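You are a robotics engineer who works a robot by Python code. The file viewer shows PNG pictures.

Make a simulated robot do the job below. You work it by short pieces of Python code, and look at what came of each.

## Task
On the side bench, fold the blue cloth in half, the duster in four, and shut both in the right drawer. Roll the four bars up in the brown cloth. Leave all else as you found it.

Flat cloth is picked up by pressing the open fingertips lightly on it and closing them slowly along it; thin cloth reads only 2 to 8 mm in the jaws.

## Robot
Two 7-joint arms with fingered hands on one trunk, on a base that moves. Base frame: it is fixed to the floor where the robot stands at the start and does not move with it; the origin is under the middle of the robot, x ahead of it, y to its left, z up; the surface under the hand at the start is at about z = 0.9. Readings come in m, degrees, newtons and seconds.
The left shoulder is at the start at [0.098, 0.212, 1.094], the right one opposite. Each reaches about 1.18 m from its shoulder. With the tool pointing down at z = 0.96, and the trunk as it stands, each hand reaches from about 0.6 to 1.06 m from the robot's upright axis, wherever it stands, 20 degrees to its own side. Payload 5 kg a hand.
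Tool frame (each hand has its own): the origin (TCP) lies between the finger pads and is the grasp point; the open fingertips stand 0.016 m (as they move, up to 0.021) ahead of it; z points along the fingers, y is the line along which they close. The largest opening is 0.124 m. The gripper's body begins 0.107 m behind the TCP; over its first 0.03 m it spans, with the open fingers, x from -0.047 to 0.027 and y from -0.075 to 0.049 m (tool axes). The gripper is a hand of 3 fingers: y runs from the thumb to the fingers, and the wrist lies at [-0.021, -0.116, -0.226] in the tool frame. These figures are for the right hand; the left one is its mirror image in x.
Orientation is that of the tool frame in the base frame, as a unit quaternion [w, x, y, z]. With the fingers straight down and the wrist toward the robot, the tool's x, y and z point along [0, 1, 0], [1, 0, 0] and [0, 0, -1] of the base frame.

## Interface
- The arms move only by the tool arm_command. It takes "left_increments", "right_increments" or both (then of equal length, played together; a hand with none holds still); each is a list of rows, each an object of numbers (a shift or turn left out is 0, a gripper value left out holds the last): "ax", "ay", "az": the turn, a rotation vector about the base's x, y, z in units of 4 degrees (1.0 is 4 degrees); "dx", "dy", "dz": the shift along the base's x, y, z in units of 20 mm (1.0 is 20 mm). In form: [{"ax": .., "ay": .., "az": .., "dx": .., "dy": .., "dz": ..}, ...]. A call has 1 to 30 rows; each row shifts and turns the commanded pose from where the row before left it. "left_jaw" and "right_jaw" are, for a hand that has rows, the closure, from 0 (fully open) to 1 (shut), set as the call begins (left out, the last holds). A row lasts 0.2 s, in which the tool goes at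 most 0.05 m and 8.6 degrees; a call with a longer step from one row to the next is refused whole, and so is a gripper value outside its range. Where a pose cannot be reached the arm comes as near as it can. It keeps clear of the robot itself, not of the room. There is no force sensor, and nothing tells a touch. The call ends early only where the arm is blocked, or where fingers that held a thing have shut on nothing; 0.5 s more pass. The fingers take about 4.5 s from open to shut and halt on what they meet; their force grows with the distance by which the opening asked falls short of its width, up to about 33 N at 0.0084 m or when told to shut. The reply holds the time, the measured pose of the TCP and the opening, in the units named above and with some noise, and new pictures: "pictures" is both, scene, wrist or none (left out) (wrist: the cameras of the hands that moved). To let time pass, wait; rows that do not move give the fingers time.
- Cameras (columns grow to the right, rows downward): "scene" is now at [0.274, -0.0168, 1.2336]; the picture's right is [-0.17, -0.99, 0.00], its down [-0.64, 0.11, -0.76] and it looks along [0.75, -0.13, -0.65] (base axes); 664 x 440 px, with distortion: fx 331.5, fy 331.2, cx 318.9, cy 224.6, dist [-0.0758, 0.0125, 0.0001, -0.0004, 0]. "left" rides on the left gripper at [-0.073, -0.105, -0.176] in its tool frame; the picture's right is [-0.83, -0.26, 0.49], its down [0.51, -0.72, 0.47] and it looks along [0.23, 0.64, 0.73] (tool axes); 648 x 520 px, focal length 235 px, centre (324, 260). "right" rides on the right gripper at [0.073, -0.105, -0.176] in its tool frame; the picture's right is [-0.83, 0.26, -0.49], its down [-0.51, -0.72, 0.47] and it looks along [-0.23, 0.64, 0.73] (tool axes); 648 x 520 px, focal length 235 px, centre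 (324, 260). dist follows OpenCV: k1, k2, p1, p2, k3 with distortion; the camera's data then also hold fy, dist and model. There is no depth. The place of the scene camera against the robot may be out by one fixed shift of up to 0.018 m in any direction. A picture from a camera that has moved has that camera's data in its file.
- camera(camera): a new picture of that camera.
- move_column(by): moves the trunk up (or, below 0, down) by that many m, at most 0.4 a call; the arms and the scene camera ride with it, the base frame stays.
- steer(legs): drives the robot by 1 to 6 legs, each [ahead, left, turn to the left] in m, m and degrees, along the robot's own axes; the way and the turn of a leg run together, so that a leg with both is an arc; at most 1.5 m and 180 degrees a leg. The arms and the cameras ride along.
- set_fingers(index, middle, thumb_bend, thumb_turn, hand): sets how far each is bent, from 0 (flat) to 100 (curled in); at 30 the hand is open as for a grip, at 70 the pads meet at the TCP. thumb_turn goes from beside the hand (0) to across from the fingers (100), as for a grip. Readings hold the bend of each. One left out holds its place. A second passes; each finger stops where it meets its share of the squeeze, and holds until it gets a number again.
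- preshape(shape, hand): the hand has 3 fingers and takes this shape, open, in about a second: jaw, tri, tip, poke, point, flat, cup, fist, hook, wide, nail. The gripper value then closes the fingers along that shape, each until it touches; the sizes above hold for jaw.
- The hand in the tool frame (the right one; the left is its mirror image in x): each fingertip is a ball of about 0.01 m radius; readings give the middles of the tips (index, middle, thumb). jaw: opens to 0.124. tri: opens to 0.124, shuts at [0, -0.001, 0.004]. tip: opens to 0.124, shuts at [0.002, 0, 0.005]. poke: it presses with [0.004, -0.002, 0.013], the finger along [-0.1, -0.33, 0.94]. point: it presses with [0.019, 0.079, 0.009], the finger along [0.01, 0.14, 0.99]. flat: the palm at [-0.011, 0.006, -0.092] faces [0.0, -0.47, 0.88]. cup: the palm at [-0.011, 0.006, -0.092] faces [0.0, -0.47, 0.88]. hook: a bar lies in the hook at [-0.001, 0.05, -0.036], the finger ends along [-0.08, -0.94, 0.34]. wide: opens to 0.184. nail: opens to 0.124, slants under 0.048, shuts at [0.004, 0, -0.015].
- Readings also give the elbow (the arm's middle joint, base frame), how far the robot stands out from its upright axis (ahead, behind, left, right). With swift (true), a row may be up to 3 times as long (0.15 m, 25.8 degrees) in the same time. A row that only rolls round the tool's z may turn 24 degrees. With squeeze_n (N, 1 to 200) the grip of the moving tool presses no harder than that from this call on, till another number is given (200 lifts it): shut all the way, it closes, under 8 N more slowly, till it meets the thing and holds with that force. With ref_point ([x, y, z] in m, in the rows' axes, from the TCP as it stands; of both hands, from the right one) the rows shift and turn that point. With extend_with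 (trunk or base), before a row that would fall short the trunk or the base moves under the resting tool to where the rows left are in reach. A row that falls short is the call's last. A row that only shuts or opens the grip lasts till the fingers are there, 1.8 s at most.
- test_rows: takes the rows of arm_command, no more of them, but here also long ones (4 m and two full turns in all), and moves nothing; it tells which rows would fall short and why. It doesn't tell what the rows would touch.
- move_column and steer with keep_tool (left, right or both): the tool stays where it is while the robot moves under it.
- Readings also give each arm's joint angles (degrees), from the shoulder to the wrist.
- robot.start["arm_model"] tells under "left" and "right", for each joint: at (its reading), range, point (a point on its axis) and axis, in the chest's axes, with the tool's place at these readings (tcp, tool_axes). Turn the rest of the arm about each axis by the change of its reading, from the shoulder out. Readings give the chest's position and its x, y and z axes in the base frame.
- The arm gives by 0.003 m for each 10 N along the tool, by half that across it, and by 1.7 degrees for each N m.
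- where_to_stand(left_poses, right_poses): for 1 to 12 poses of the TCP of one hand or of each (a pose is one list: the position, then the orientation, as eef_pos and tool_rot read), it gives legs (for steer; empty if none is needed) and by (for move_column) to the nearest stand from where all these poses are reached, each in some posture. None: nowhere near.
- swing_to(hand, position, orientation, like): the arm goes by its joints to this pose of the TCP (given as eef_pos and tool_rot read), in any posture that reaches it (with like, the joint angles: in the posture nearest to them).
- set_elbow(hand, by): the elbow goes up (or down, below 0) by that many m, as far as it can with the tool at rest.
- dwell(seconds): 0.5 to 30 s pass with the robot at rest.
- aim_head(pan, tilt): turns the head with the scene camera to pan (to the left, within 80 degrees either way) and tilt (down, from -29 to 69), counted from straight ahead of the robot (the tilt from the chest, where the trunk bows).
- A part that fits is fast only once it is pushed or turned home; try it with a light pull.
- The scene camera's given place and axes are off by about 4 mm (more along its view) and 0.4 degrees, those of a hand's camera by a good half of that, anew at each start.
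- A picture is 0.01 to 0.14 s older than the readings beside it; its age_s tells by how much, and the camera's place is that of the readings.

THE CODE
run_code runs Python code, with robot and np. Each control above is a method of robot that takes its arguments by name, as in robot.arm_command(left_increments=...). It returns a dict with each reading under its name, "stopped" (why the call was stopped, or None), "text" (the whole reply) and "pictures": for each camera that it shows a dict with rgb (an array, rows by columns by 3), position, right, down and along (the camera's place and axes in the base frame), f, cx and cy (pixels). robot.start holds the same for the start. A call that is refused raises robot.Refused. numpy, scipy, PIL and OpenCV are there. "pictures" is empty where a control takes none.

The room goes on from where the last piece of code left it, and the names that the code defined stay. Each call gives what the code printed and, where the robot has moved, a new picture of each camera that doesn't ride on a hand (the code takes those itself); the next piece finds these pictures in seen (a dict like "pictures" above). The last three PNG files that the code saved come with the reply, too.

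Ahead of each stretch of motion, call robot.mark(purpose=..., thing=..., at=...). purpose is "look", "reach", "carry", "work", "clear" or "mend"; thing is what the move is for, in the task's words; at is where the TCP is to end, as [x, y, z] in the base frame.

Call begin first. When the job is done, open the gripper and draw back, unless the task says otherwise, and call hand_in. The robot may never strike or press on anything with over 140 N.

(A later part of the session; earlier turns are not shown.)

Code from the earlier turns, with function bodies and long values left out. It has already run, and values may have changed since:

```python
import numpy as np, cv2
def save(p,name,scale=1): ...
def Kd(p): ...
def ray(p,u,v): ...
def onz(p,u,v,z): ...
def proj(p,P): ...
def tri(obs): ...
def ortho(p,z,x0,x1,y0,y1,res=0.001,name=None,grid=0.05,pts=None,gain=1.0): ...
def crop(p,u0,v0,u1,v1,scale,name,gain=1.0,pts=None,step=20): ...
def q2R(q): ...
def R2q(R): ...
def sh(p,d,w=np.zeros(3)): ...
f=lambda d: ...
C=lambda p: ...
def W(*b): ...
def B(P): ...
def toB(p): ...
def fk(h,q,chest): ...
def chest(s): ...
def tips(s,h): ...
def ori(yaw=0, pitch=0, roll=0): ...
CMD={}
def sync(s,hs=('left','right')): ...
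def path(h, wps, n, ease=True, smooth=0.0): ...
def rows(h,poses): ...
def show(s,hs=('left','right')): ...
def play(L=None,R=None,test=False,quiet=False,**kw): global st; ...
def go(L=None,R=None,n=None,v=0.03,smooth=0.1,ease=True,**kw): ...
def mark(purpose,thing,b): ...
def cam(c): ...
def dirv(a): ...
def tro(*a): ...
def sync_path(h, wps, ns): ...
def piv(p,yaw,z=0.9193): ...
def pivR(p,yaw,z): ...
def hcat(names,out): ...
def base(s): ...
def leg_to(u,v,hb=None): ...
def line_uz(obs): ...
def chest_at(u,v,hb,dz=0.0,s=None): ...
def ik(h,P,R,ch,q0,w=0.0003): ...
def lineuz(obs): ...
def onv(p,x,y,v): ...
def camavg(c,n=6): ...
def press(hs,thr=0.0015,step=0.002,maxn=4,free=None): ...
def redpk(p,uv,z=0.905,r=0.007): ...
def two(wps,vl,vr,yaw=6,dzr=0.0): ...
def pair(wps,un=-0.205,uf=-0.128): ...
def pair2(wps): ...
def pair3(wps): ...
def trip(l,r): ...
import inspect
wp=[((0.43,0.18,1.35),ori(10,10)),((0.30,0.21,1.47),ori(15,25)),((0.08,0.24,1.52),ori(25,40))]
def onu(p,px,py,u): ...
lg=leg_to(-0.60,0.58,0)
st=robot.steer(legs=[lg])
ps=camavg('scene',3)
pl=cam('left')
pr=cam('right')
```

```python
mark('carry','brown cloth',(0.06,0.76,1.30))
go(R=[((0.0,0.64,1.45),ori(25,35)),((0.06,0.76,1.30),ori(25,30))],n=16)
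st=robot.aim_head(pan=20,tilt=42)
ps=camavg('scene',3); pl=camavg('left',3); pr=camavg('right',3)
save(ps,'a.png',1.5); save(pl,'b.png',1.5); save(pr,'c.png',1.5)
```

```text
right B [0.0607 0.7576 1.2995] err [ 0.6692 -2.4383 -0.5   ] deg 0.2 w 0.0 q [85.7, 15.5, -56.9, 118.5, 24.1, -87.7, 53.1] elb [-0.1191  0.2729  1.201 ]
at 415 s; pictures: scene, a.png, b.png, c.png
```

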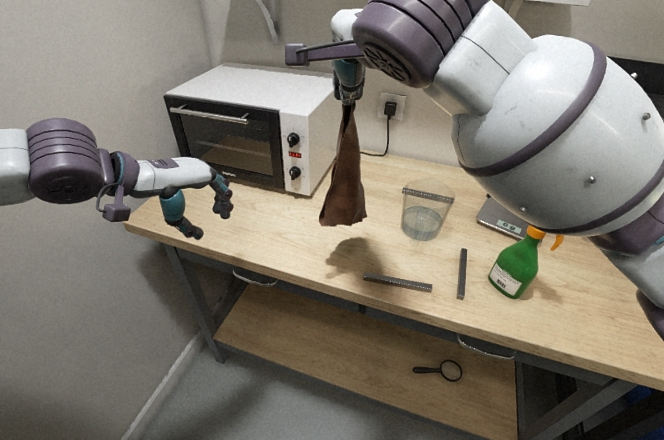

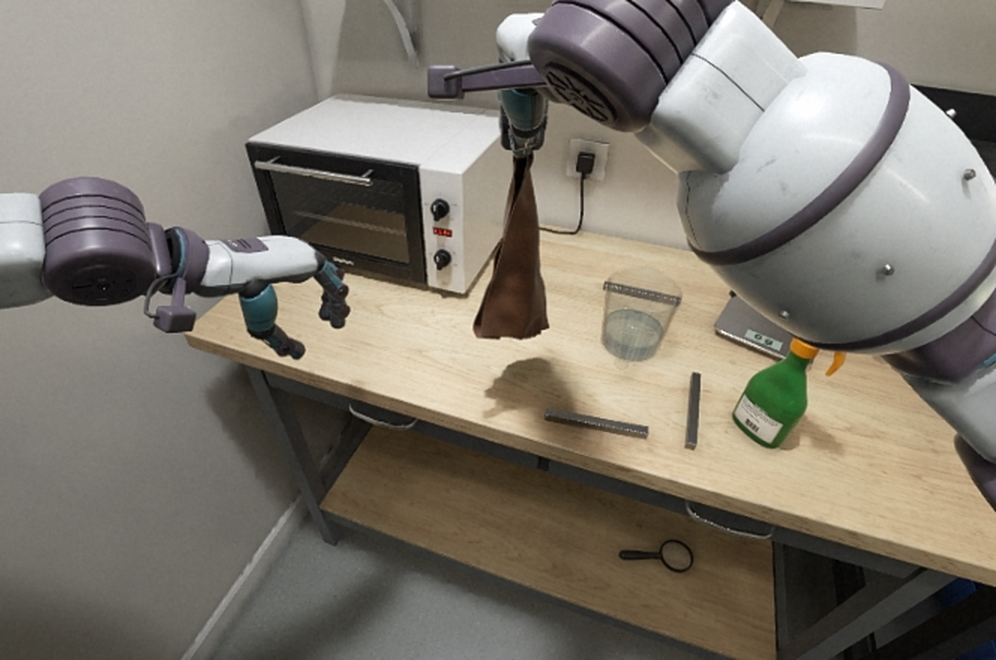

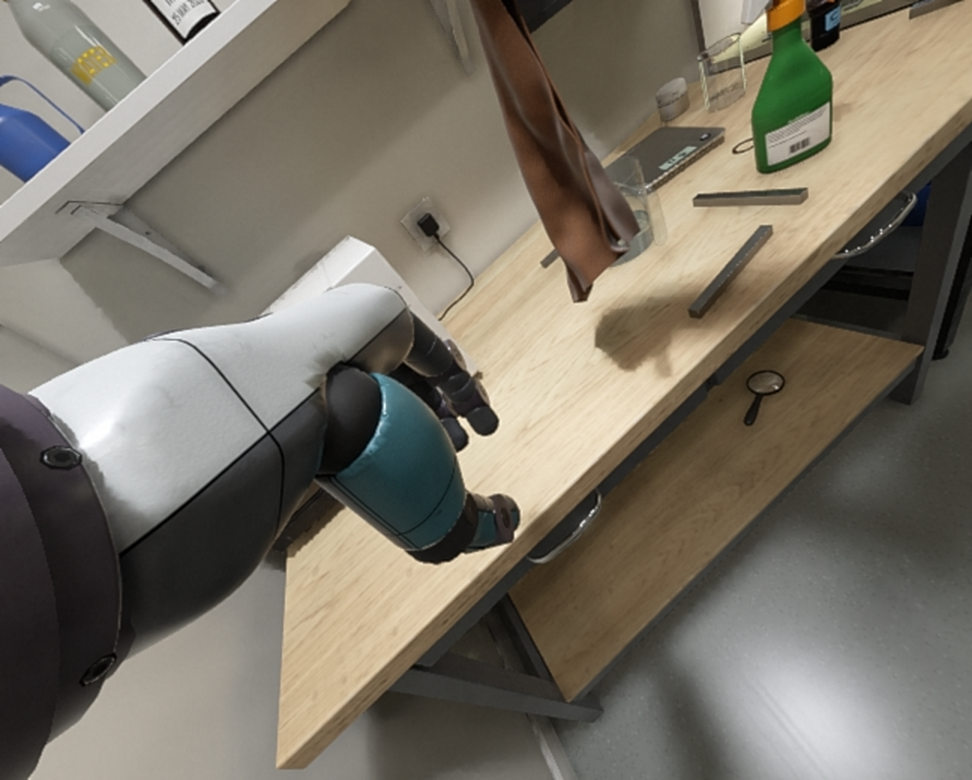

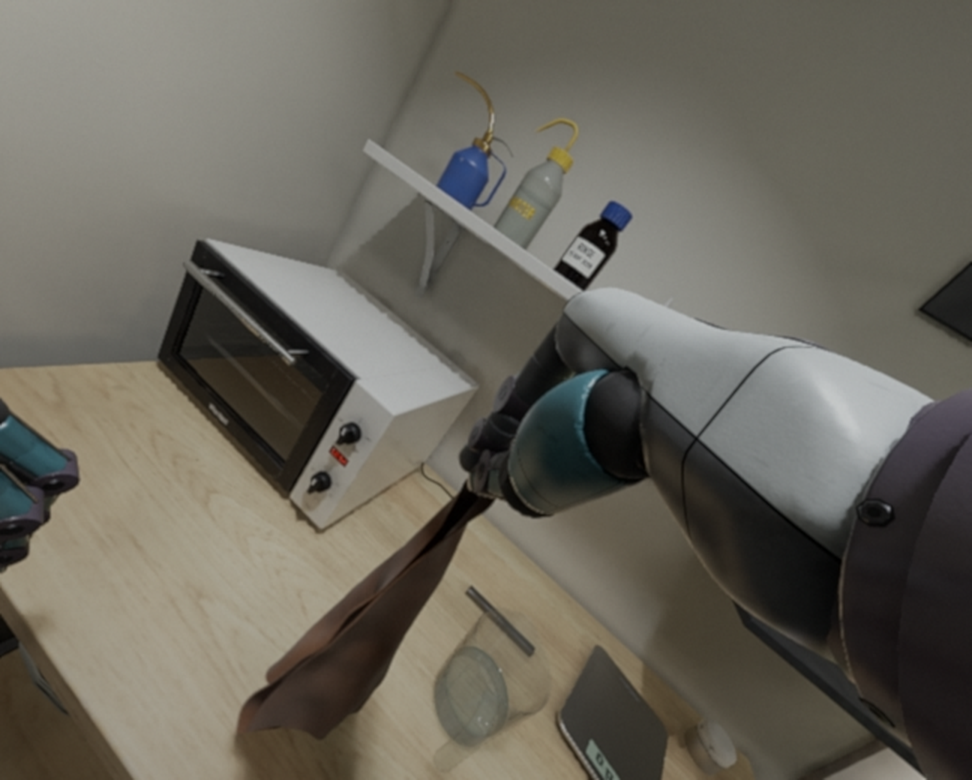

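```python
ps=camavg('scene',6); pl=camavg('left',6); pr=camavg('right',6)
crop(ps,280,90,420,240,6,'a.png',1.8,step=10)
crop(pl,300,0,460,215,4.5,'b.png',1.5,step=10)
crop(pr,140,310,340,510,5,'c.png',2.0,step=10)
```

```text
at 417 s; pictures: a.png, b.png, c.png
```

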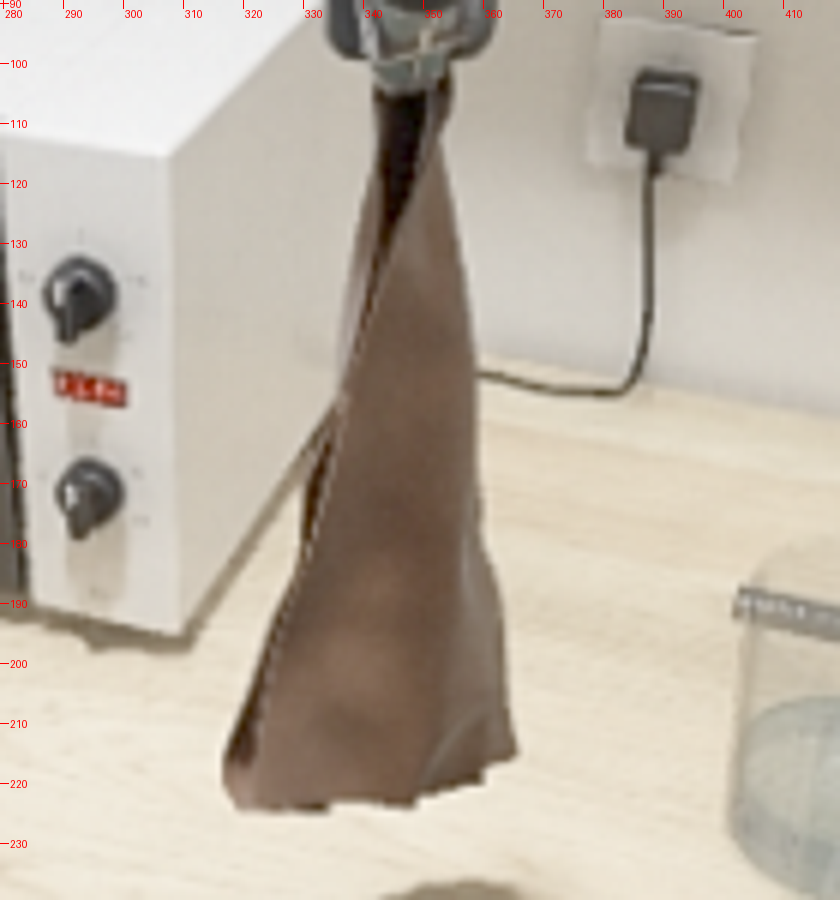

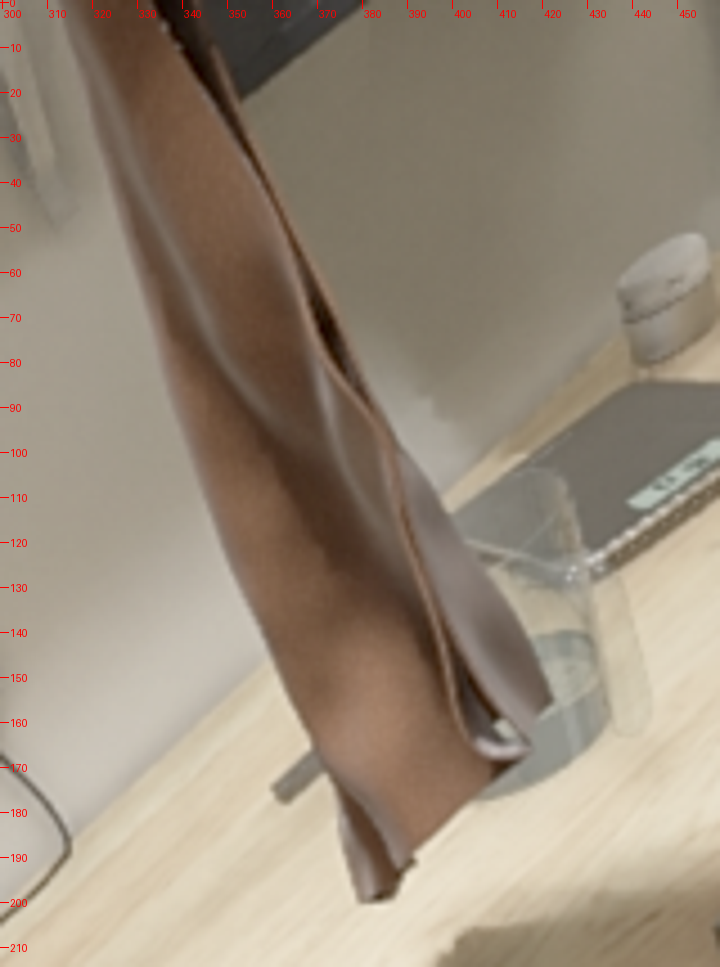

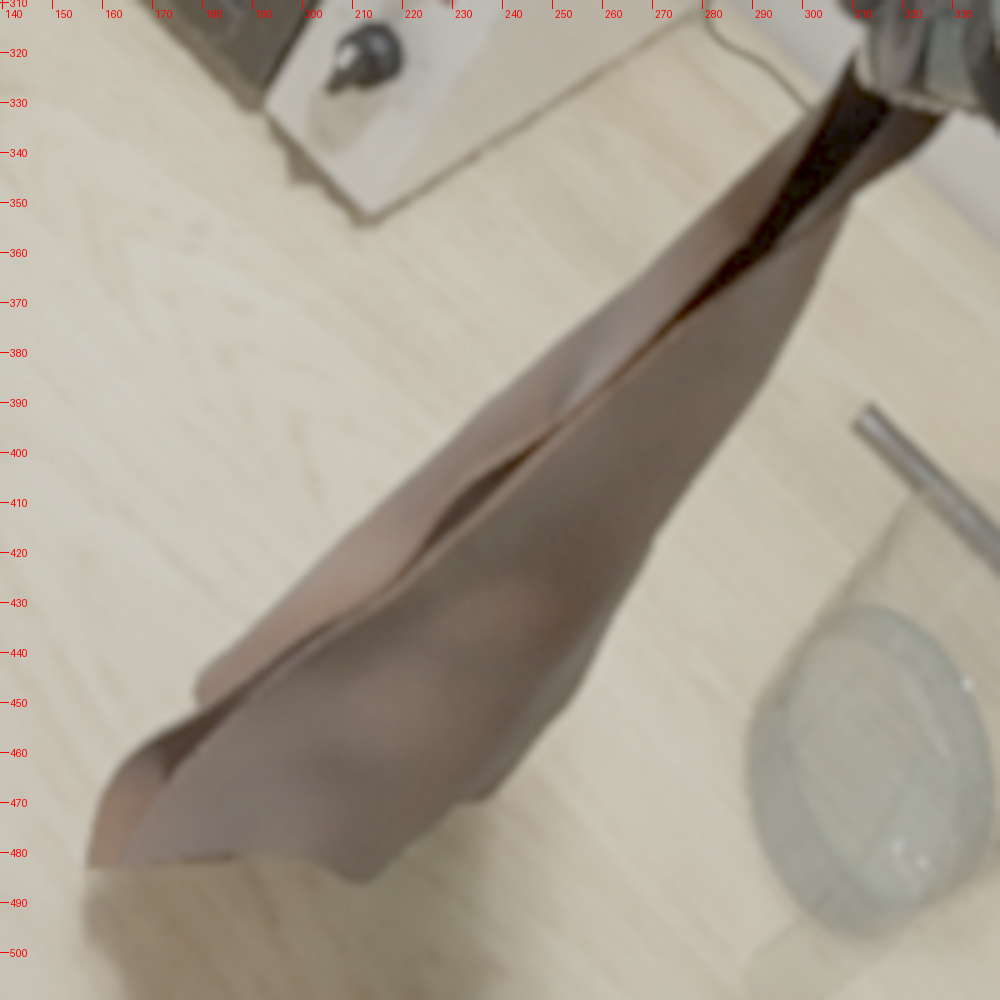

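```python
print(pl['position'],pr['position'],ps['position'])
print('outer corner',tri([(pr,164,482),(ps,321,223.5)]), tri([(pr,164,482),(pl,415,163)]),tri([(ps,321,223.5),(pl,415,163)]))
print('inner curl',tri([(pr,157,482),(ps,318,223)]), tri([(pr,157,482),(pl,411,169)]))
print('bottom',tri([(pr,211,486),(ps,348,224)]),tri([(pr,211,486),(pl,422,156)]))
for q in [(382,200),(390,191)]:
    for u in (0.06,0.08,0.1,0.12,0.14):
        P=onu(pl,*q,u); print(q,P,proj(ps,P),proj(pr,P))
```

```text
[-0.2288  0.9411  1.2305] [-0.1305  0.7487  1.4   ] [-0.4296  0.6147  1.4818]
outer corner (array([0.0064, 0.7733, 1.0639]), [0.0023, 0.0023]) (array([-0.002 ,  0.7736,  1.0808]), [0.0006, 0.0006]) (array([0.0006, 0.7688, 1.0749]), [0.0032, 0.0032])
inner curl (array([0.0008, 0.7776, 1.0686]), [0.0026, 0.0026]) (array([-0.003 ,  0.7799,  1.0776]), [0.0012, 0.0012])
bottom (array([0.0436, 0.7317, 1.0435]), [0.0038, 0.0038]) (array([0.033 , 0.7348, 1.0588]), [0.0013, 0.0013])
(382, 200) [0.06   0.8003 1.0306] [316.4953 216.3558] [183.8316 435.6033]
(382, 200) [0.08   0.7906 1.0168] [324.0447 216.5856] [197.698  434.1898]
(382, 200) [0.1    0.7808 1.0029] [331.1658 216.8029] [209.8582 432.9502]
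(382, 200) [0.12   0.7711 0.9891] [337.8927 217.0089] [220.6089 431.8542]
(382, 200) [0.14   0.7613 0.9753] [344.256  217.2041] [230.1817 430.8784]
(390, 191) [0.06   0.7824 1.0328] [324.6045 217.5554] [193.7127 445.3307]
(390, 191) [0.08   0.7714 1.0191] [332.5331 217.8341] [207.7502 443.8905]
(390, 191) [0.1    0.7604 1.0054] [340.0146 218.0977] [220.0601 442.6275]
(390, 191) [0.12   0.7495 0.9917] [347.0843 218.3473] [230.9429 441.511 ]
(390, 191) [0.14   0.7385 0.978 ] [353.7738 218.584 ] [240.6332 440.5168]
at 417 s; pictures: none, as the robot has not moved
```

```python
from scipy.spatial.transform import Rotation as Rot_
print(type(ori(0,0)), ori(0,0).as_matrix())
RB=Rot_.from_euler('z',-9.58,degrees=True)
def zy(z,y):
    z=np.array(z,float);z/=np.linalg.norm(z);y=np.array(y,float);y-=z*(y@z);y/=np.linalg.norm(y)
    return RB*Rot_.from_matrix(np.c_[np.cross(y,z),y,z])
print((zy((0,0,-1),(1,0,0))*ori(0,0).inv()).magnitude())
def side(az,el):
    a,e=np.radians([az,el])
    return zy((np.cos(a)*np.cos(e),np.sin(a)*np.cos(e),np.sin(e)),(-np.sin(a),np.cos(a),0))
print([ (j['range']) for j in robot.start['arm_model']['left']['joints']] if 'joints' in robot.start['arm_model']['left'] else robot.start['arm_model']['left'])
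print([k for k in st.keys()])
```

```text
<class 'scipy.spatial.transform._rotation.Rotation'> [[ 0.1664  0.9861  0.    ]
 [ 0.9861 -0.1664  0.    ]
 [ 0.      0.     -1.    ]]
0.0
{'at': [107.97, 59.95, -52.21, 132.46, 64.18, -97.11, 62.06], 'range': [[-66.0, 170.0], [-23.0, 147.0], [-147.0, 147.0], [2.0, 144.0], [-164.0, 164.0], [-115.0, 115.0], [-172.0, 172.0]], 'point': [[0.02, 0.1279, 0.0], [0.02, 0.2117, 0.0], [0.0884, 0.336, 0.0222], [0.2644, 0.6116, 0.1024], [0.2909, 0.5011, 0.1938], [0.2966, 0.238, 0.3384], [0.349, 0.2377, 0.3217]], 'axis': [[0.0, -1.0, 0.0], [-0.3085, 0.0, 0.9512], [-0.4763, -0.8656, -0.1545], [0.7484, -0.3069, -0.588], [-0.019, 0.8763, -0.4815], [-0.2709, -0.4681, -0.8411], [-0.9527, 0.0051, 0.304]], 'slides': [False, False, False, False, False, False, False], 'tcp': [0.5214, 0.2154, 0.2213], 'tool_axes': [[0.0051, 1.0, -0.001], [0.8161, -0.0036, 0.5779], [0.5779, -0.0037, -0.8161]]}
['stopped', 'text', 'time_s', 'left_eef_pos', 'left_tool_rot', 'left_gripper_width', 'left_shape', 'left_bend', 'left_fingertips', 'left_joint angles', 'left_elbow', 'right_eef_pos', 'right_tool_rot', 'right_gripper_width', 'right_shape', 'right_bend', 'right_fingertips', 'right_joint angles', 'right_elbow', 'trunk travel left (down, up)', 'robot x, y, heading', 'stands out', 'chest position', 'chest axes', 'head pan, tilt', 'pictures']
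at 417 s; pictures: none, as the robot has not moved
```

```python
np.set_printoptions(precision=3,suppress=True,linewidth=160)
ql=np.array(st['left_joint angles']);qr=np.array(st['right_joint angles'])
ch=chest(st)
for P in [(0.03,0.78,1.07),(0.03,0.78,1.2),(0.03,0.72,1.27),(-0.02,0.72,1.22)]:
  for az in (10,-20,-45):
    for el in (25,45):
        q,e,pts=ik('left',np.array(P),side(az,el),ch,ql)
        print(P,az,el,np.round(q),np.round(e,3),'elb',pts[3],'wr',pts[5])
```

```text
(0.03, 0.78, 1.07) 10 25 [ 16.   6. -26. 108.  80.  72.   4.] 0.0 elb [-0.53   0.825  0.863] wr [-0.142  0.632  0.955]
(0.03, 0.78, 1.07) 10 45 [ 23.  10. -30.  96.  69.  84.  26.] 0.0 elb [-0.477  0.86   0.875] wr [-0.092  0.641  0.895]
(0.03, 0.78, 1.07) -20 25 [ 16.  30. -33. 117.  98.  60.  16.] 0.0 elb [-0.536  1.016  0.917] wr [-0.193  0.738  0.955]
(0.03, 0.78, 1.07) -20 45 [ 20.  25. -35. 105.  77.  66.  43.] 0.0 elb [-0.508  0.976  0.901] wr [-0.145  0.721  0.895]
(0.03, 0.78, 1.07) -45 25 [ 23.  50. -43. 117.  98.  48.  42.] 0.0 elb [-0.503  1.144  1.019] wr [-0.19   0.836  0.955]
(0.03, 0.78, 1.07) -45 45 [ 24.  40. -43. 106.  78.  58.  65.] 0.0 elb [-0.489  1.082  0.966] wr [-0.154  0.8    0.895]
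(0.03, 0.78, 1.2) 10 25 [ 22.   3. -24. 120.  87.  69. -14.] 0.0 elb [-0.487  0.807  0.868] wr [-0.142  0.632  1.085]
(0.03, 0.78, 1.2) 10 45 [ 25.   8. -27. 109.  71.  74.  12.] 0.0 elb [-0.457  0.844  0.877] wr [-0.092  0.641  1.025]
(0.03, 0.78, 1.2) -20 25 [ 28.  38. -39. 130. 116.  70.   2.] 0.0 elb [-0.457  1.074  0.968] wr [-0.193  0.738  1.085]
(0.03, 0.78, 1.2) -20 45 [ 22.  24. -29. 118.  87.  58.  27.] 0.0 elb [-0.489  0.971  0.902] wr [-0.145  0.721  1.025]
(0.03, 0.78, 1.2) -45 25 [ 38.  60. -51. 129. 119.  55.  30.] 0.0 elb [-0.45   1.195  1.106] wr [-0.19   0.836  1.085]
(0.03, 0.78, 1.2) -45 45 [ 25.  42. -35. 120.  92.  49.  50.] 0.0 elb [-0.481  1.096  0.979] wr [-0.154  0.8    1.025]
(0.03, 0.72, 1.27) 10 25 [ 26.  -5. -27. 121.  84.  68. -24.] 0.0 elb [-0.45   0.733  0.88 ] wr [-0.142  0.572  1.155]
(0.03, 0.72, 1.27) 10 45 [ 29.   1. -29. 112.  69.  72.   3.] 0.0 elb [-0.423  0.785  0.884] wr [-0.092  0.581  1.095]
(0.03, 0.72, 1.27) -20 25 [ 36.  31. -42. 133. 120.  74. -11.] 0.0 elb [-0.394  1.018  0.954] wr [-0.193  0.678  1.155]
(0.03, 0.72, 1.27) -20 45 [ 27.  17. -32. 122.  91.  57.  13.] 0.0 elb [-0.446  0.915  0.893] wr [-0.145  0.661  1.095]
(0.03, 0.72, 1.27) -45 25 [ 49.  55. -55. 135. 131.  60.  16.] 0.0 elb [-0.39   1.168  1.1  ] wr [-0.19   0.776  1.155]
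(0.03, 0.72, 1.27) -45 45 [ 32.  36. -38. 126. 103.  50.  33.] 0.0 elb [-0.431  1.061  0.967] wr [-0.154  0.74   1.095]
(-0.02, 0.72, 1.22) 10 25 [ 17.  -4. -29. 124.  78.  68. -18.] 0.0 elb [-0.522  0.745  0.865] wr [-0.192  0.572  1.105]
(-0.02, 0.72, 1.22) 10 45 [ 22.   4. -31. 114.  66.  75.   7.] 0.0 elb [-0.481  0.806  0.869] wr [-0.142  0.581  1.045]
(-0.02, 0.72, 1.22) -20 25 [ 25.  30. -41. 135. 110.  70.  -8.] 0.0 elb [-0.473  1.011  0.924] wr [-0.243  0.678  1.105]
(-0.02, 0.72, 1.22) -20 45 [ 19.  19. -33. 124.  83.  59.  19.] 0.0 elb [-0.509  0.928  0.884] wr [-0.195  0.661  1.045]
(-0.02, 0.72, 1.22) -45 25 [ 37.  55. -53. 137. 121.  60.  18.] 0.0 elb [-0.442  1.169  1.071] wr [-0.24   0.776  1.105]
(-0.02, 0.72, 1.22) -45 45 [ 23.  37. -38. 127.  93.  51.  38.] 0.0 elb [-0.491  1.065  0.952] wr [-0.204  0.74   1.045]
at 417 s; pictures: none, as the robot has not moved
```

```python
wl=[((-0.05,0.795,1.125),side(-3,35))]
wr=[((0.05,0.74,1.43),ori(10,35))]
print(np.degrees((side(-3,35)*CMD['left'][1].inv()).magnitude()))
r=go(L=wl,R=wr,n=26,test=True)
```

```text
138.99688784579152
left hand would fall short: row 13, 20, 21, 22, 23, 24, 25, 26 (row 13: joint 3, 7 at its end (1 is at the shoulder); short by 0.003 m and 4.0 degrees; another posture of the arm reaches the last pose; with extend_with the robot looks for a place from which the rows are in reach)
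left fingertips at the last pose, as now bent (base frame): [[0.533, 0.381, 1.135], [0.547, 0.379, 1.115], [0.523, 0.322, 1.127]]
right fingertips at the last pose, as now bent (base frame): [[0.622, 0.29, 1.427], [0.621, 0.263, 1.428], [0.615, 0.279, 1.424]]
at 417 s; pictures: scene
```

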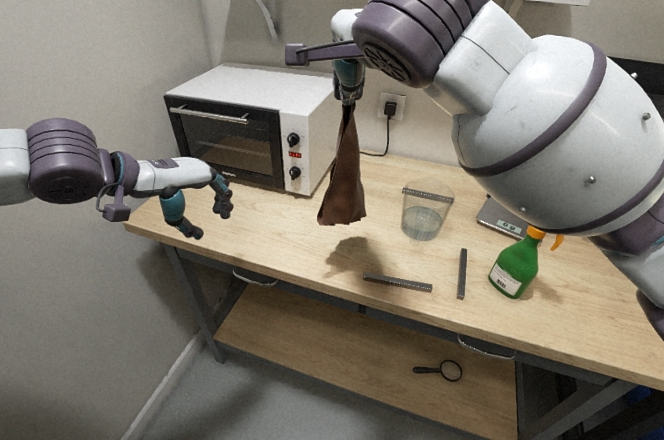

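```python
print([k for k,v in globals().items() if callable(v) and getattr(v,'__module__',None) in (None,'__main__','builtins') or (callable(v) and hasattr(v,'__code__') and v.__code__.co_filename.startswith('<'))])
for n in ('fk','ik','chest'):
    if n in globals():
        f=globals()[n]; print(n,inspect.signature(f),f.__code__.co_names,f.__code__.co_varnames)
print(path('left',wl,3)[0])
```

```text
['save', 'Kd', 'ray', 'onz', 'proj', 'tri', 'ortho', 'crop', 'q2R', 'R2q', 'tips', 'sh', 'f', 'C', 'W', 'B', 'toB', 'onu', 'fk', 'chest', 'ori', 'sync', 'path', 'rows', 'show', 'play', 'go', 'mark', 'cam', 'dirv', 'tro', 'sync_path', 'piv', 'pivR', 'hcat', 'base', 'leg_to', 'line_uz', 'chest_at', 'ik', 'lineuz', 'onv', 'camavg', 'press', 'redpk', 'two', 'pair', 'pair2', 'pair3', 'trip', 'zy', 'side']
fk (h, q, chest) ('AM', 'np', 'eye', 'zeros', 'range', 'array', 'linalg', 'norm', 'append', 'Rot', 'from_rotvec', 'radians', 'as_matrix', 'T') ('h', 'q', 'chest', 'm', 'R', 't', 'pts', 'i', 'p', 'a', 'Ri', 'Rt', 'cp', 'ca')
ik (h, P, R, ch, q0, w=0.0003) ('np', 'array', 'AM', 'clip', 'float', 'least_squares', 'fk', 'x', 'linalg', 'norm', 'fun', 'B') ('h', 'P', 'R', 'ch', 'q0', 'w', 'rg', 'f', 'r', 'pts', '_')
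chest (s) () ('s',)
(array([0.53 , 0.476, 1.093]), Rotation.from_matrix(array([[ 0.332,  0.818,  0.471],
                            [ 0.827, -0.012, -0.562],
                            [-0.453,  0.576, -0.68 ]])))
at 417 s; pictures: none, as the robot has not moved
```

```python
o=fk('left',ql,ch); print([type(x) for x in o]); print(o[0] if not isinstance(o[0],list) else '', o[1])
print(st['left_eef_pos'],CMD['left'][1].as_matrix())
```

```text
[<class 'numpy.ndarray'>, <class 'numpy.ndarray'>]
[[0.001 0.357 1.34 ]
 [0.014 0.439 1.34 ]
 [0.025 0.582 1.352]
 [0.084 0.913 1.37 ]
 [0.204 0.836 1.338]
 [0.403 0.62  1.276]
 [0.439 0.6   1.24 ]
 [0.532 0.523 1.079]] [[ 0.486  0.856  0.179]
 [ 0.874 -0.474 -0.103]
 [-0.003  0.207 -0.978]]
[0.5322, 0.5239, 1.0797] [[ 0.485  0.856  0.181]
 [ 0.875 -0.474 -0.103]
 [-0.003  0.208 -0.978]]
at 417 s; pictures: none, as the robot has not moved
```

```python
def jpath(h,qs,n,ch,end=None):
    qs=np.array(qs,float); out=[]
    d=np.r_[0,np.cumsum(np.linalg.norm(np.diff(qs,axis=0),axis=1))];d/=d[-1]
    for k in range(1,n+1):
        t=k/n; t=0.5*t+0.5*(3*t*t-2*t**3)
        q=np.array([np.interp(t,d,qs[:,i]) for i in range(7)])
        pts,R=fk(h,q,ch); out.append((pts[-1].copy(),Rot_.from_matrix(R)))
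    if end is not None:
        dp=W(*end[0])-out[-1][0]
        out=[(p+dp*(k+1)/n,R) for k,(p,R) in enumerate(out)]; out[-1]=(W(*end[0]),end[1])
    return out
qg,e,pts=ik('left',np.array(wl[0][0]),wl[0][1],ch,np.array([35,40,-40,125,80,50,25.]))
print(qg,e,pts[3],pts[5])
PL=jpath('left',[ql,qg],24,ch,end=wl[0])
for p,R in PL[::3]: print(B(p))
PR=path('right',wr,24)
r=play(L=PL,R=PR,test=True)
```

```text
[ 13.228  24.367 -34.246 122.177  84.347  76.105  12.757] 1.8321434602197786e-05 [-0.558  0.973  0.895] [-0.228  0.688  0.978]
[-0.067  0.94   1.077]
[-0.052  0.849  1.078]
[-0.045  0.747  1.098]
[-0.045  0.669  1.142]
[-0.041  0.643  1.19 ]
[-0.032  0.669  1.212]
[-0.029  0.722  1.195]
[-0.039  0.772  1.153]
every row is in reach
left fingertips at the last pose, as now bent (base frame): [[0.533, 0.381, 1.135], [0.547, 0.379, 1.115], [0.523, 0.322, 1.127]]
right fingertips at the last pose, as now bent (base frame): [[0.622, 0.29, 1.427], [0.621, 0.263, 1.428], [0.614, 0.279, 1.424]]
at 417 s; pictures: scene
```

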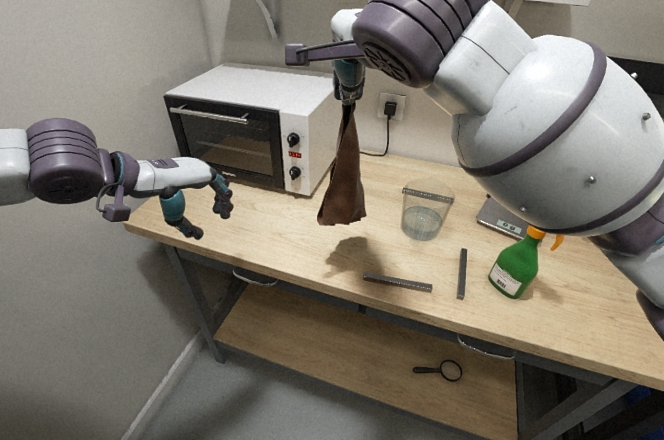

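```python
p0=B(CMD['left'][0]);p1=np.array(wl[0][0]);n=24
PL2=[]
for k,(p,R) in enumerate(PL):
    t=(k+1)/n; t=0.5*t+0.5*(3*t*t-2*t**3)
    PL2.append((W(*(p0+(p1-p0)*t+np.array([-0.02,0,0])*np.sin(np.pi*t))),R))
r=play(L=PL2,R=PR,test=True)
q=ql.copy()
for p,R in PL2[1::2]:
    q,e,pts=ik('left',B(p),R,ch,q); print(np.round(q),round(e,4),pts[3],pts[5])
```

```text
every row is in reach
left fingertips at the last pose, as now bent (base frame): [[0.533, 0.381, 1.135], [0.546, 0.379, 1.115], [0.523, 0.322, 1.127]]
right fingertips at the last pose, as now bent (base frame): [[0.622, 0.29, 1.427], [0.621, 0.263, 1.428], [0.614, 0.279, 1.424]]
[ 62.  99. -62. 131.  73. -22.  21.] 0.0001 [-0.592  1.271  1.382] [-0.219  1.063  1.264]
[ 72.  99. -74. 128. 110. -15. -17.] 0.0003 [-0.6    1.271  1.37 ] [-0.217  1.09   1.241]
[  96.   98. -100.  124.  160.  -18.  -66.] 0.0003 [-0.605  1.272  1.339] [-0.213  1.115  1.204]
[ 145.  104. -146.  121.  163.  -27.  -69.] 0.0155 [-0.631  1.261  1.254] [-0.217  1.128  1.167]
[ 148.  114. -146.  124.  163.  -31.  -65.] 0.0686 [-0.679  1.239  1.201] [-0.252  1.13   1.159]
[ 152.  125. -146.  127.  163.  -32.  -59.] 0.1166 [-0.73   1.195  1.132] [-0.292  1.126  1.139]
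[ 165.  146. -146.  126.  144.  -39.  -35.] 0.149 [-0.738  1.077  0.992] [-0.312  1.124  1.105]
[ 159.  146. -146.  132.  155.  -26.  -39.] 0.1904 [-0.774  1.077  1.011] [-0.341  1.094  1.107]
[ 156.  146. -146.  138.  163.  -12.  -39.] 0.2285 [-0.795  1.076  1.025] [-0.364  1.059  1.124]
[ 152.  146. -146.  143.   92.    4.   38.] 0.2608 [-0.816  1.076  1.042] [-0.386  1.03   1.137]
[ 152.  146. -146.  143.  136.    8.   -1.] 0.2899 [-0.815  1.076  1.04 ] [-0.385  1.03   1.138]
[ 153.  146. -146.  143.  152.   13.  -13.] 0.3139 [-0.81   1.076  1.037] [-0.382  1.03   1.141]
at 417 s; pictures: scene
```

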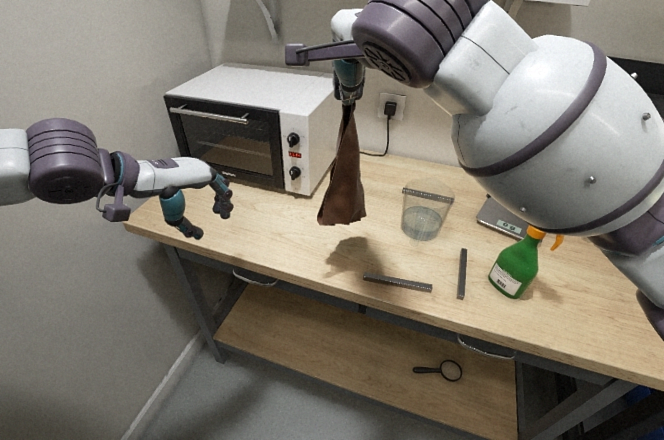

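```python
from scipy.optimize import least_squares as lsq
def optpath(h,q0,q1,ch,target,n=24,w=600.,K=3):
    # q(t)=line + sum_k a_k sin(k pi t); target(t)->bench pos
    ts=np.linspace(0,1,13)[1:-1]
    def Q(a,t): return q0+(q1-q0)*t+sum(a[k]*np.sin((k+1)*np.pi*t) for k in range(K))
    def f(x):
        a=x.reshape(K,7); r=[(a[k]*(k+1)) for k in range(K)]
        for t in ts:
            q=Q(a,t); pts,R=fk(h,q,ch); r.append(w*(B(pts[-1])-target(t))); r.append([5*max(0,q[3]-138)])
        return np.concatenate(r)
    a=lsq(f,np.zeros(K*7)).x.reshape(K,7)
    out=[];qs=[]
    for k in range(1,n+1):
        t=k/n; t=0.5*t+0.5*(3*t*t-2*t**3); q=Q(a,t); pts,R=fk(h,q,ch); out.append((pts[-1].copy(),Rot_.from_matrix(R))); qs.append(q)
    return out,qs
PL3,qs=optpath('left',ql,qg,ch,lambda t:p0+(p1-p0)*t+np.array([-0.02,0,0])*np.sin(np.pi*t),w=300)
for (p,R),q in list(zip(PL3,qs))[1::2]: print(B(p),np.round(q),B(fk('left',q,ch)[0][3]))
PL3[-1]=(W(*wl[0][0]),wl[0][1])
r=play(L=PL3,R=PR,test=True)
```

```text
[-0.074  0.953  1.08 ] [ 61.  98. -60. 133.  61. -26.  33.] [-0.585  1.271  1.378]
[-0.076  0.941  1.082] [ 56.  99. -58. 132.  62. -17.  32.] [-0.589  1.27   1.389]
[-0.077  0.928  1.086] [ 51. 101. -57. 132.  64.  -6.  31.] [-0.59   1.269  1.399]
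[-0.077  0.912  1.09 ] [ 44. 101. -55. 130.  67.   6.  29.] [-0.583  1.269  1.403]
[-0.075  0.893  1.094] [ 37.  99. -53. 129.  69.  20.  27.] [-0.569  1.271  1.389]
[-0.071  0.871  1.098] [ 30.  94. -51. 127.  72.  33.  26.] [-0.551  1.273  1.348]
[-0.066  0.849  1.103] [ 23.  85. -48. 125.  74.  46.  24.] [-0.539  1.268  1.275]
[-0.061  0.832  1.11 ] [ 18.  73. -44. 123.  77.  56.  21.] [-0.538  1.244  1.178]
[-0.057  0.821  1.116] [ 15.  59. -41. 123.  79.  64.  19.] [-0.546  1.193  1.077]
[-0.054  0.812  1.121] [ 14.  46. -38. 122.  81.  70.  16.] [-0.554  1.121  0.99 ]
[-0.051  0.803  1.124] [ 13.  34. -36. 122.  83.  73.  14.] [-0.557  1.041  0.93 ]
[-0.05   0.795  1.125] [ 13.  24. -34. 122.  84.  76.  13.] [-0.558  0.973  0.895]
every row is in reach
left fingertips at the last pose, as now bent (base frame): [[0.533, 0.381, 1.135], [0.547, 0.379, 1.115], [0.523, 0.322, 1.127]]
right fingertips at the last pose, as now bent (base frame): [[0.622, 0.29, 1.427], [0.621, 0.263, 1.428], [0.614, 0.279, 1.424]]
at 417 s; pictures: scene
```

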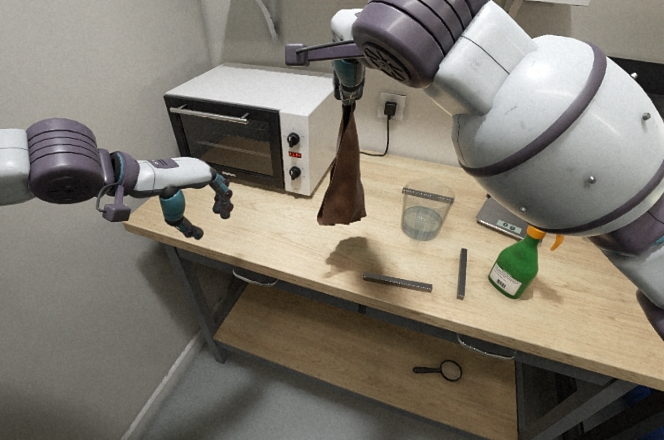

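```python
mark('reach','brown cloth',wl[0][0])
play(L=PL3,R=PR)
robot.dwell(seconds=1.0)
ps=camavg('scene',4); pl=camavg('left',4); pr=camavg('right',4)
save(ps,'a.png',1.5); save(pl,'b.png',1.5); save(pr,'c.png',1.5)
```

```text
Traceback (most recent call last):
  File "code160", line 2, in <module>
    play(L=PL3,R=PR)
    ~~~~^^^^^^^^^^^^
Refused: row 15 steps farther than a row can; nothing moved
at 417 s; pictures: scene
```

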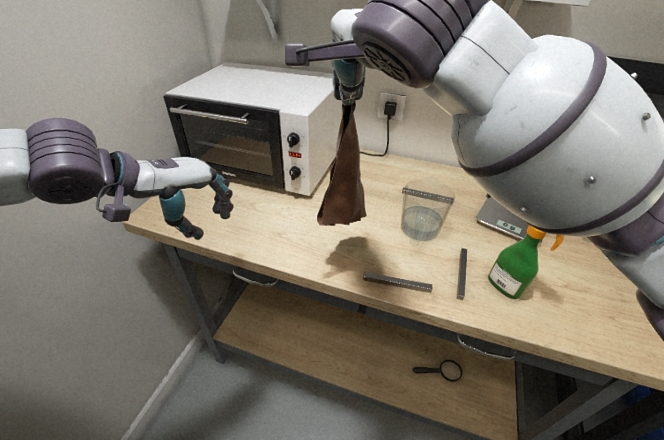

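```python
PL3,qs=optpath('left',ql,qg,ch,lambda t:p0+(p1-p0)*t+np.array([-0.02,0,0])*np.sin(np.pi*t),w=300,n=30)
PL3[-1]=(W(*wl[0][0]),wl[0][1])
print(max(np.degrees((a[1]*b[1].inv()).magnitude()) for a,b in zip(PL3[1:],PL3[:-1])))
PR=path('right',wr,20); PR=PR+[PR[-1]]*10
play(L=PL3,R=PR)
ps=camavg('scene',4); pl=camavg('left',4); pr=camavg('right',4)
save(ps,'a.png',1.5); save(pl,'b.png',1.5); save(pr,'c.png',1.5)
```

```text
7.625238158122817
left B [-0.049  0.793  1.125] err [ 1.221 -1.857  0.   ] deg 0.3 w 0.0407 q [24.5, 35.1, -49.2, 122.0, 91.7, 91.5, 12.2] elb [-0.484  1.047  0.942]
right B [0.051 0.738 1.43 ] err [ 1.109 -2.104 -0.1  ] deg 0.3 w 0.0 q [102.8, 12.8, -59.5, 116.3, 25.2, -103.5, 64.9] elb [-0.094  0.297  1.336]
at 424 s; pictures: scene, a.png, b.png, c.png
```

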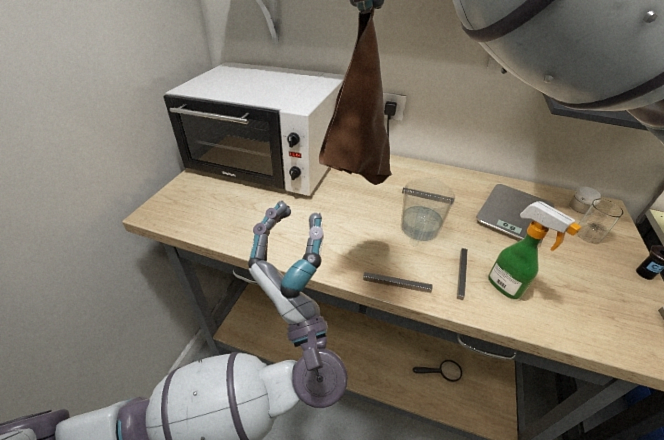

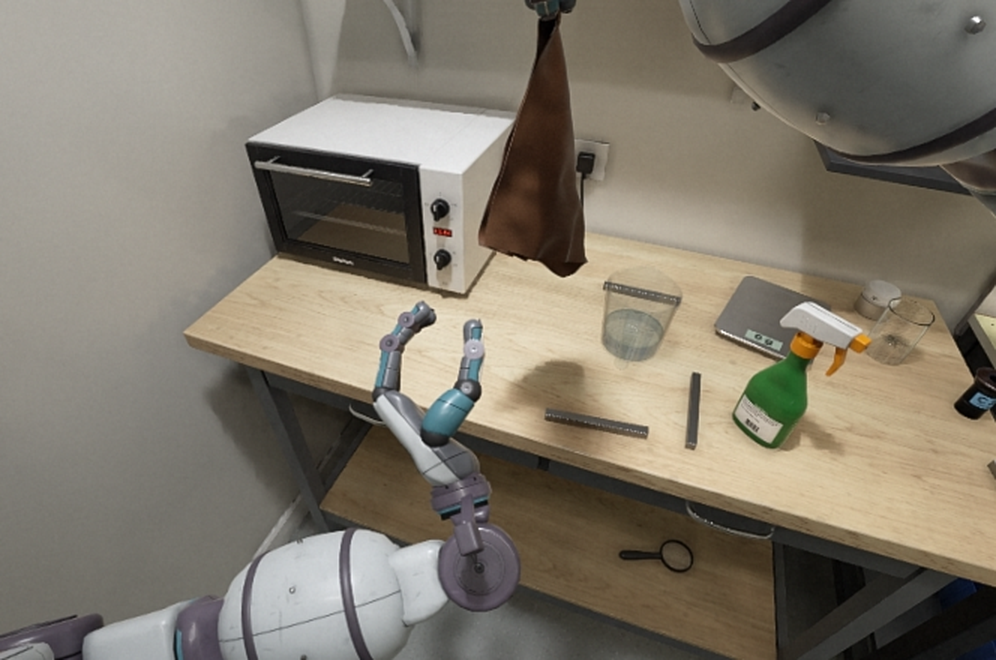

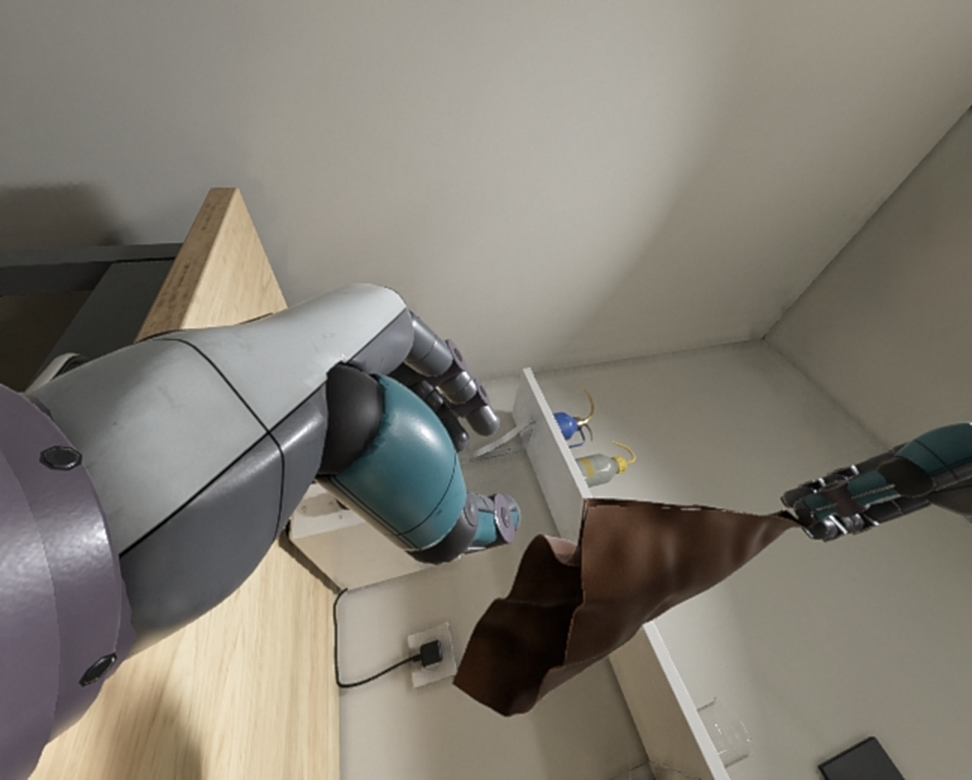

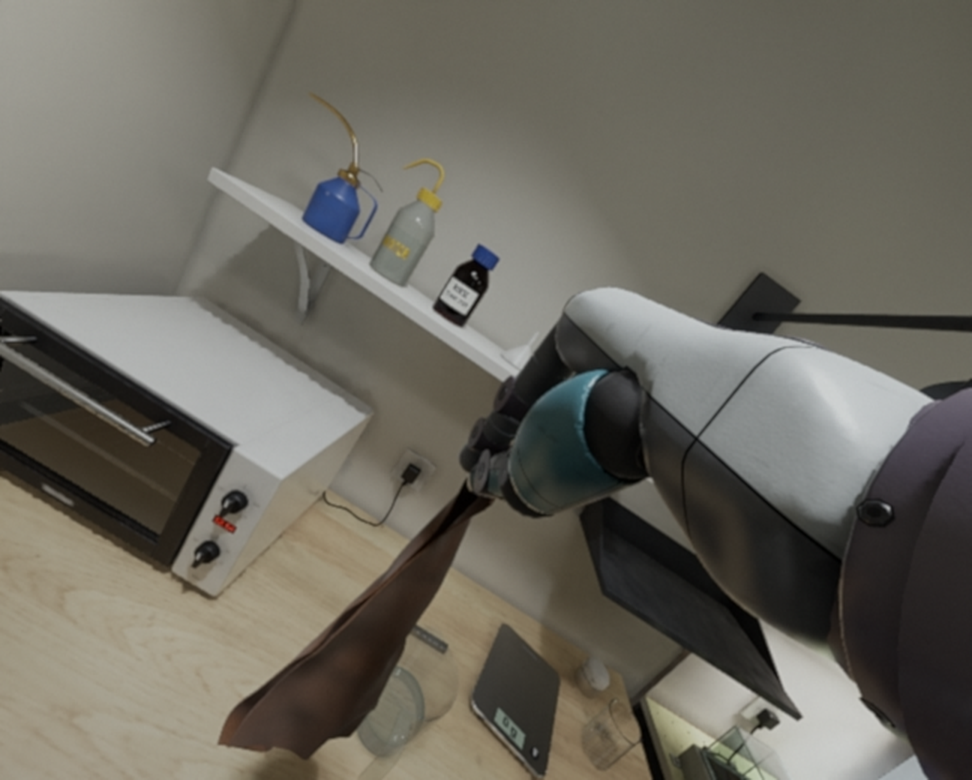

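```python
ps=camavg('scene',8); pl=camavg('left',8); pr=camavg('right',8)
crop(ps,300,90,410,200,8,'a.png',2.2,step=10)
crop(pl,290,315,450,490,6,'b.png',3.0,step=10)
crop(pr,130,400,280,520,7,'c.png',2.4,step=10)
```

```text
at 424 s; pictures: a.png, b.png, c.png
```

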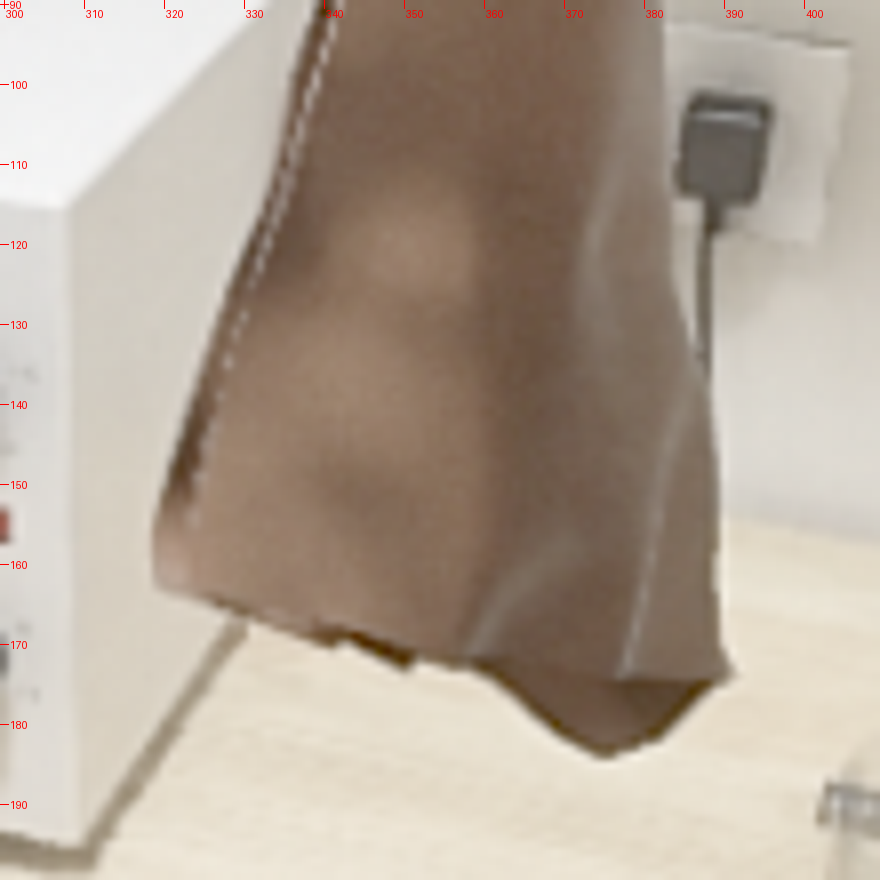

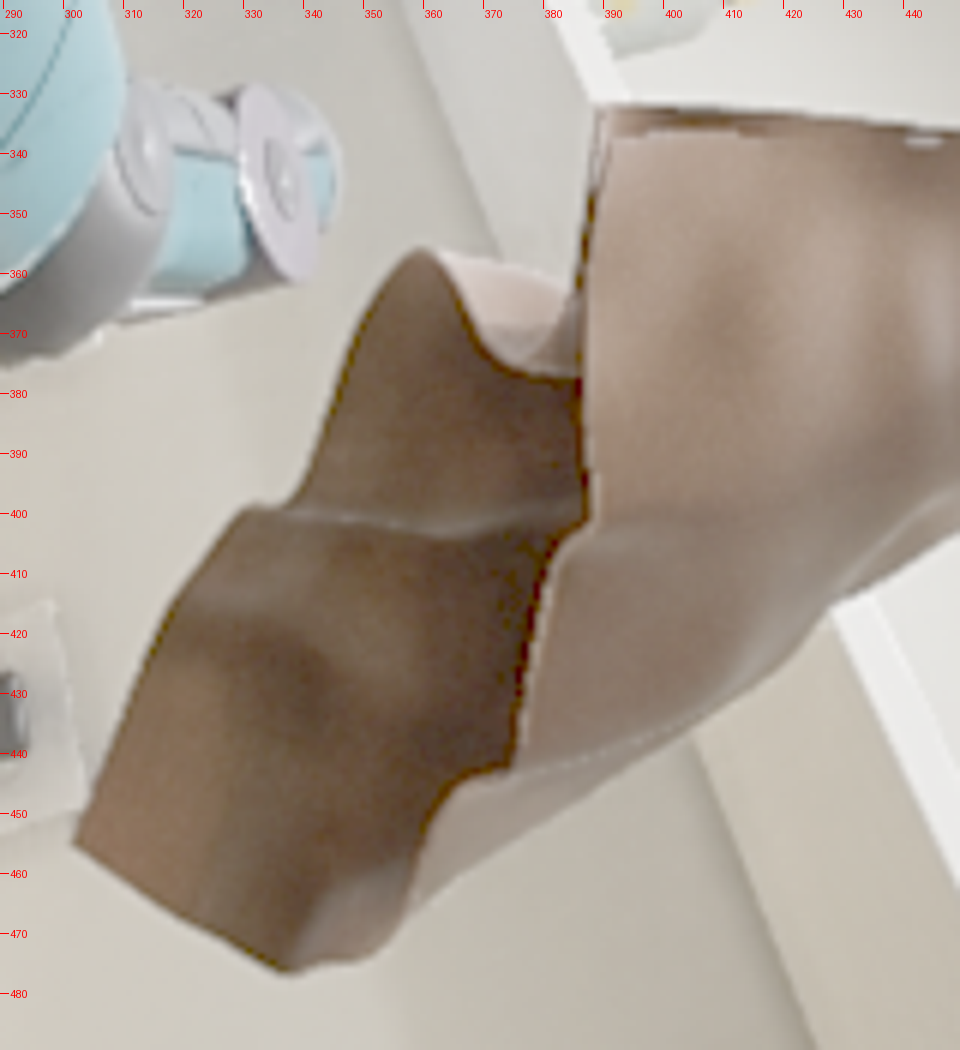

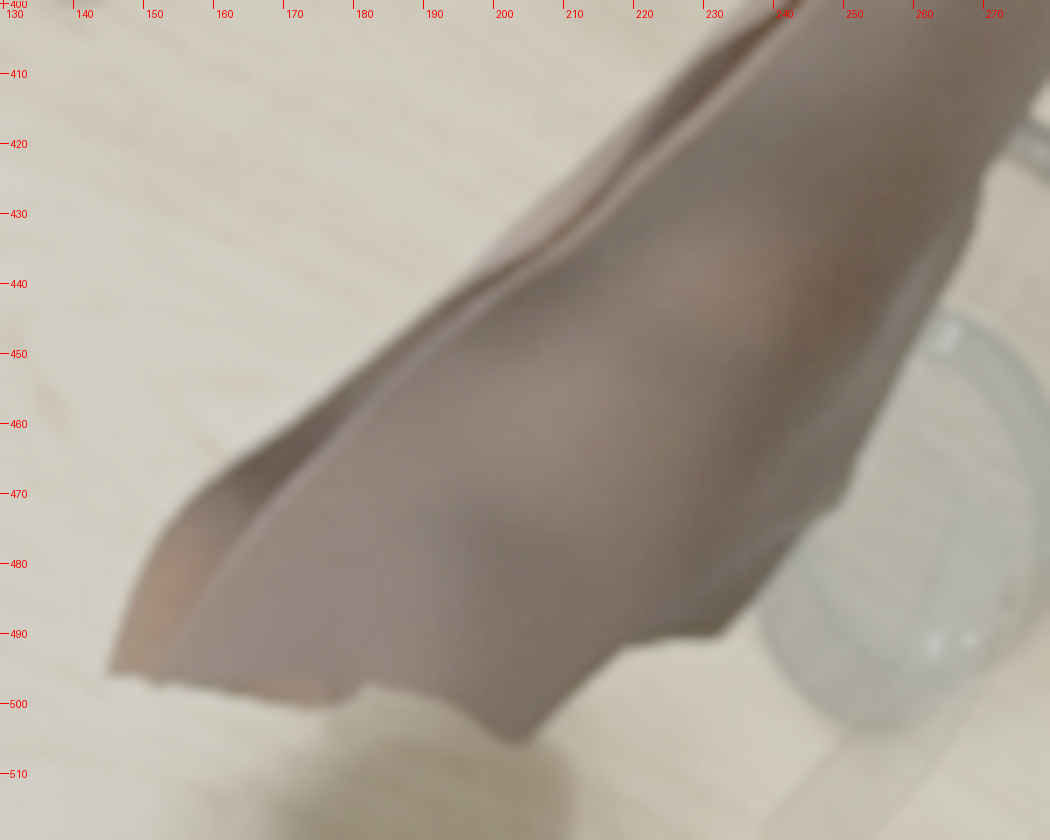

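```python
print(pl['position'],pr['position'],ps['position'])
T=lambda *a:tri(list(a))
print('D corner',T((pl,388.5,332),(pr,144.5,495.5),(ps,319,163)))
print('B corner',T((pl,390.5,337.5),(pr,152,497),(ps,323.5,164)))
print('B edge1',T((pl,387.5,401),(pr,203,506),(ps,358,172)))
print('B edge2',T((pl,375,443),(pr,232.5,490.5),(ps,377.5,174)))
print('D turn',T((pl,386,378),(pr,178,500),(ps,341,170)))
print('C',T((pl,302,455),(ps,375,184)))
print('bulge',T((pl,360,356),(ps,350.5,173)),T((pl,360,356),(ps,341,170)))
print('right tips',B(np.mean(tips(st,'right'),0)), 'left tips',[B(t) for t in tips(st,'left')])
print('A',T((pl,532,347),(ps,365,12)))
for t in tips(st,'left'): print(proj(pl,B(t)),proj(ps,B(t)))
```

```text
[-0.241  0.699  1.084] [-0.145  0.779  1.515] [-0.43   0.615  1.482]
D corner (array([0.003, 0.777, 1.199]), [0.0019, 0.0044, 0.0034])
B corner (array([0.004, 0.771, 1.199]), [0.0019, 0.0045, 0.0042])
B edge1 (array([0.027, 0.719, 1.179]), [0.0021, 0.006, 0.0042])
B edge2 (array([0.061, 0.691, 1.161]), [0.003, 0.0063, 0.0036])
D turn (array([0.019, 0.743, 1.183]), [0.007, 0.0084, 0.0017])
C (array([0.133, 0.699, 1.09 ]), [0.001, 0.001])
bulge (array([0.032, 0.748, 1.168]), [0.0186, 0.0186]) (array([0.036, 0.757, 1.17 ]), [0.0103, 0.0103])
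right tips [0.054 0.735 1.426] left tips [array([-0.048,  0.822,  1.134]), array([-0.035,  0.823,  1.115]), array([-0.048,  0.762,  1.126])]
A (array([0.051, 0.729, 1.407]), [0.0009, 0.0009])
[324.01  282.819] [281.574 205.661]
[303.975 292.754] [285.223 210.024]
[333.323 342.517] [314.883 217.606]
at 424 s; pictures: none, as the robot has not moved
```

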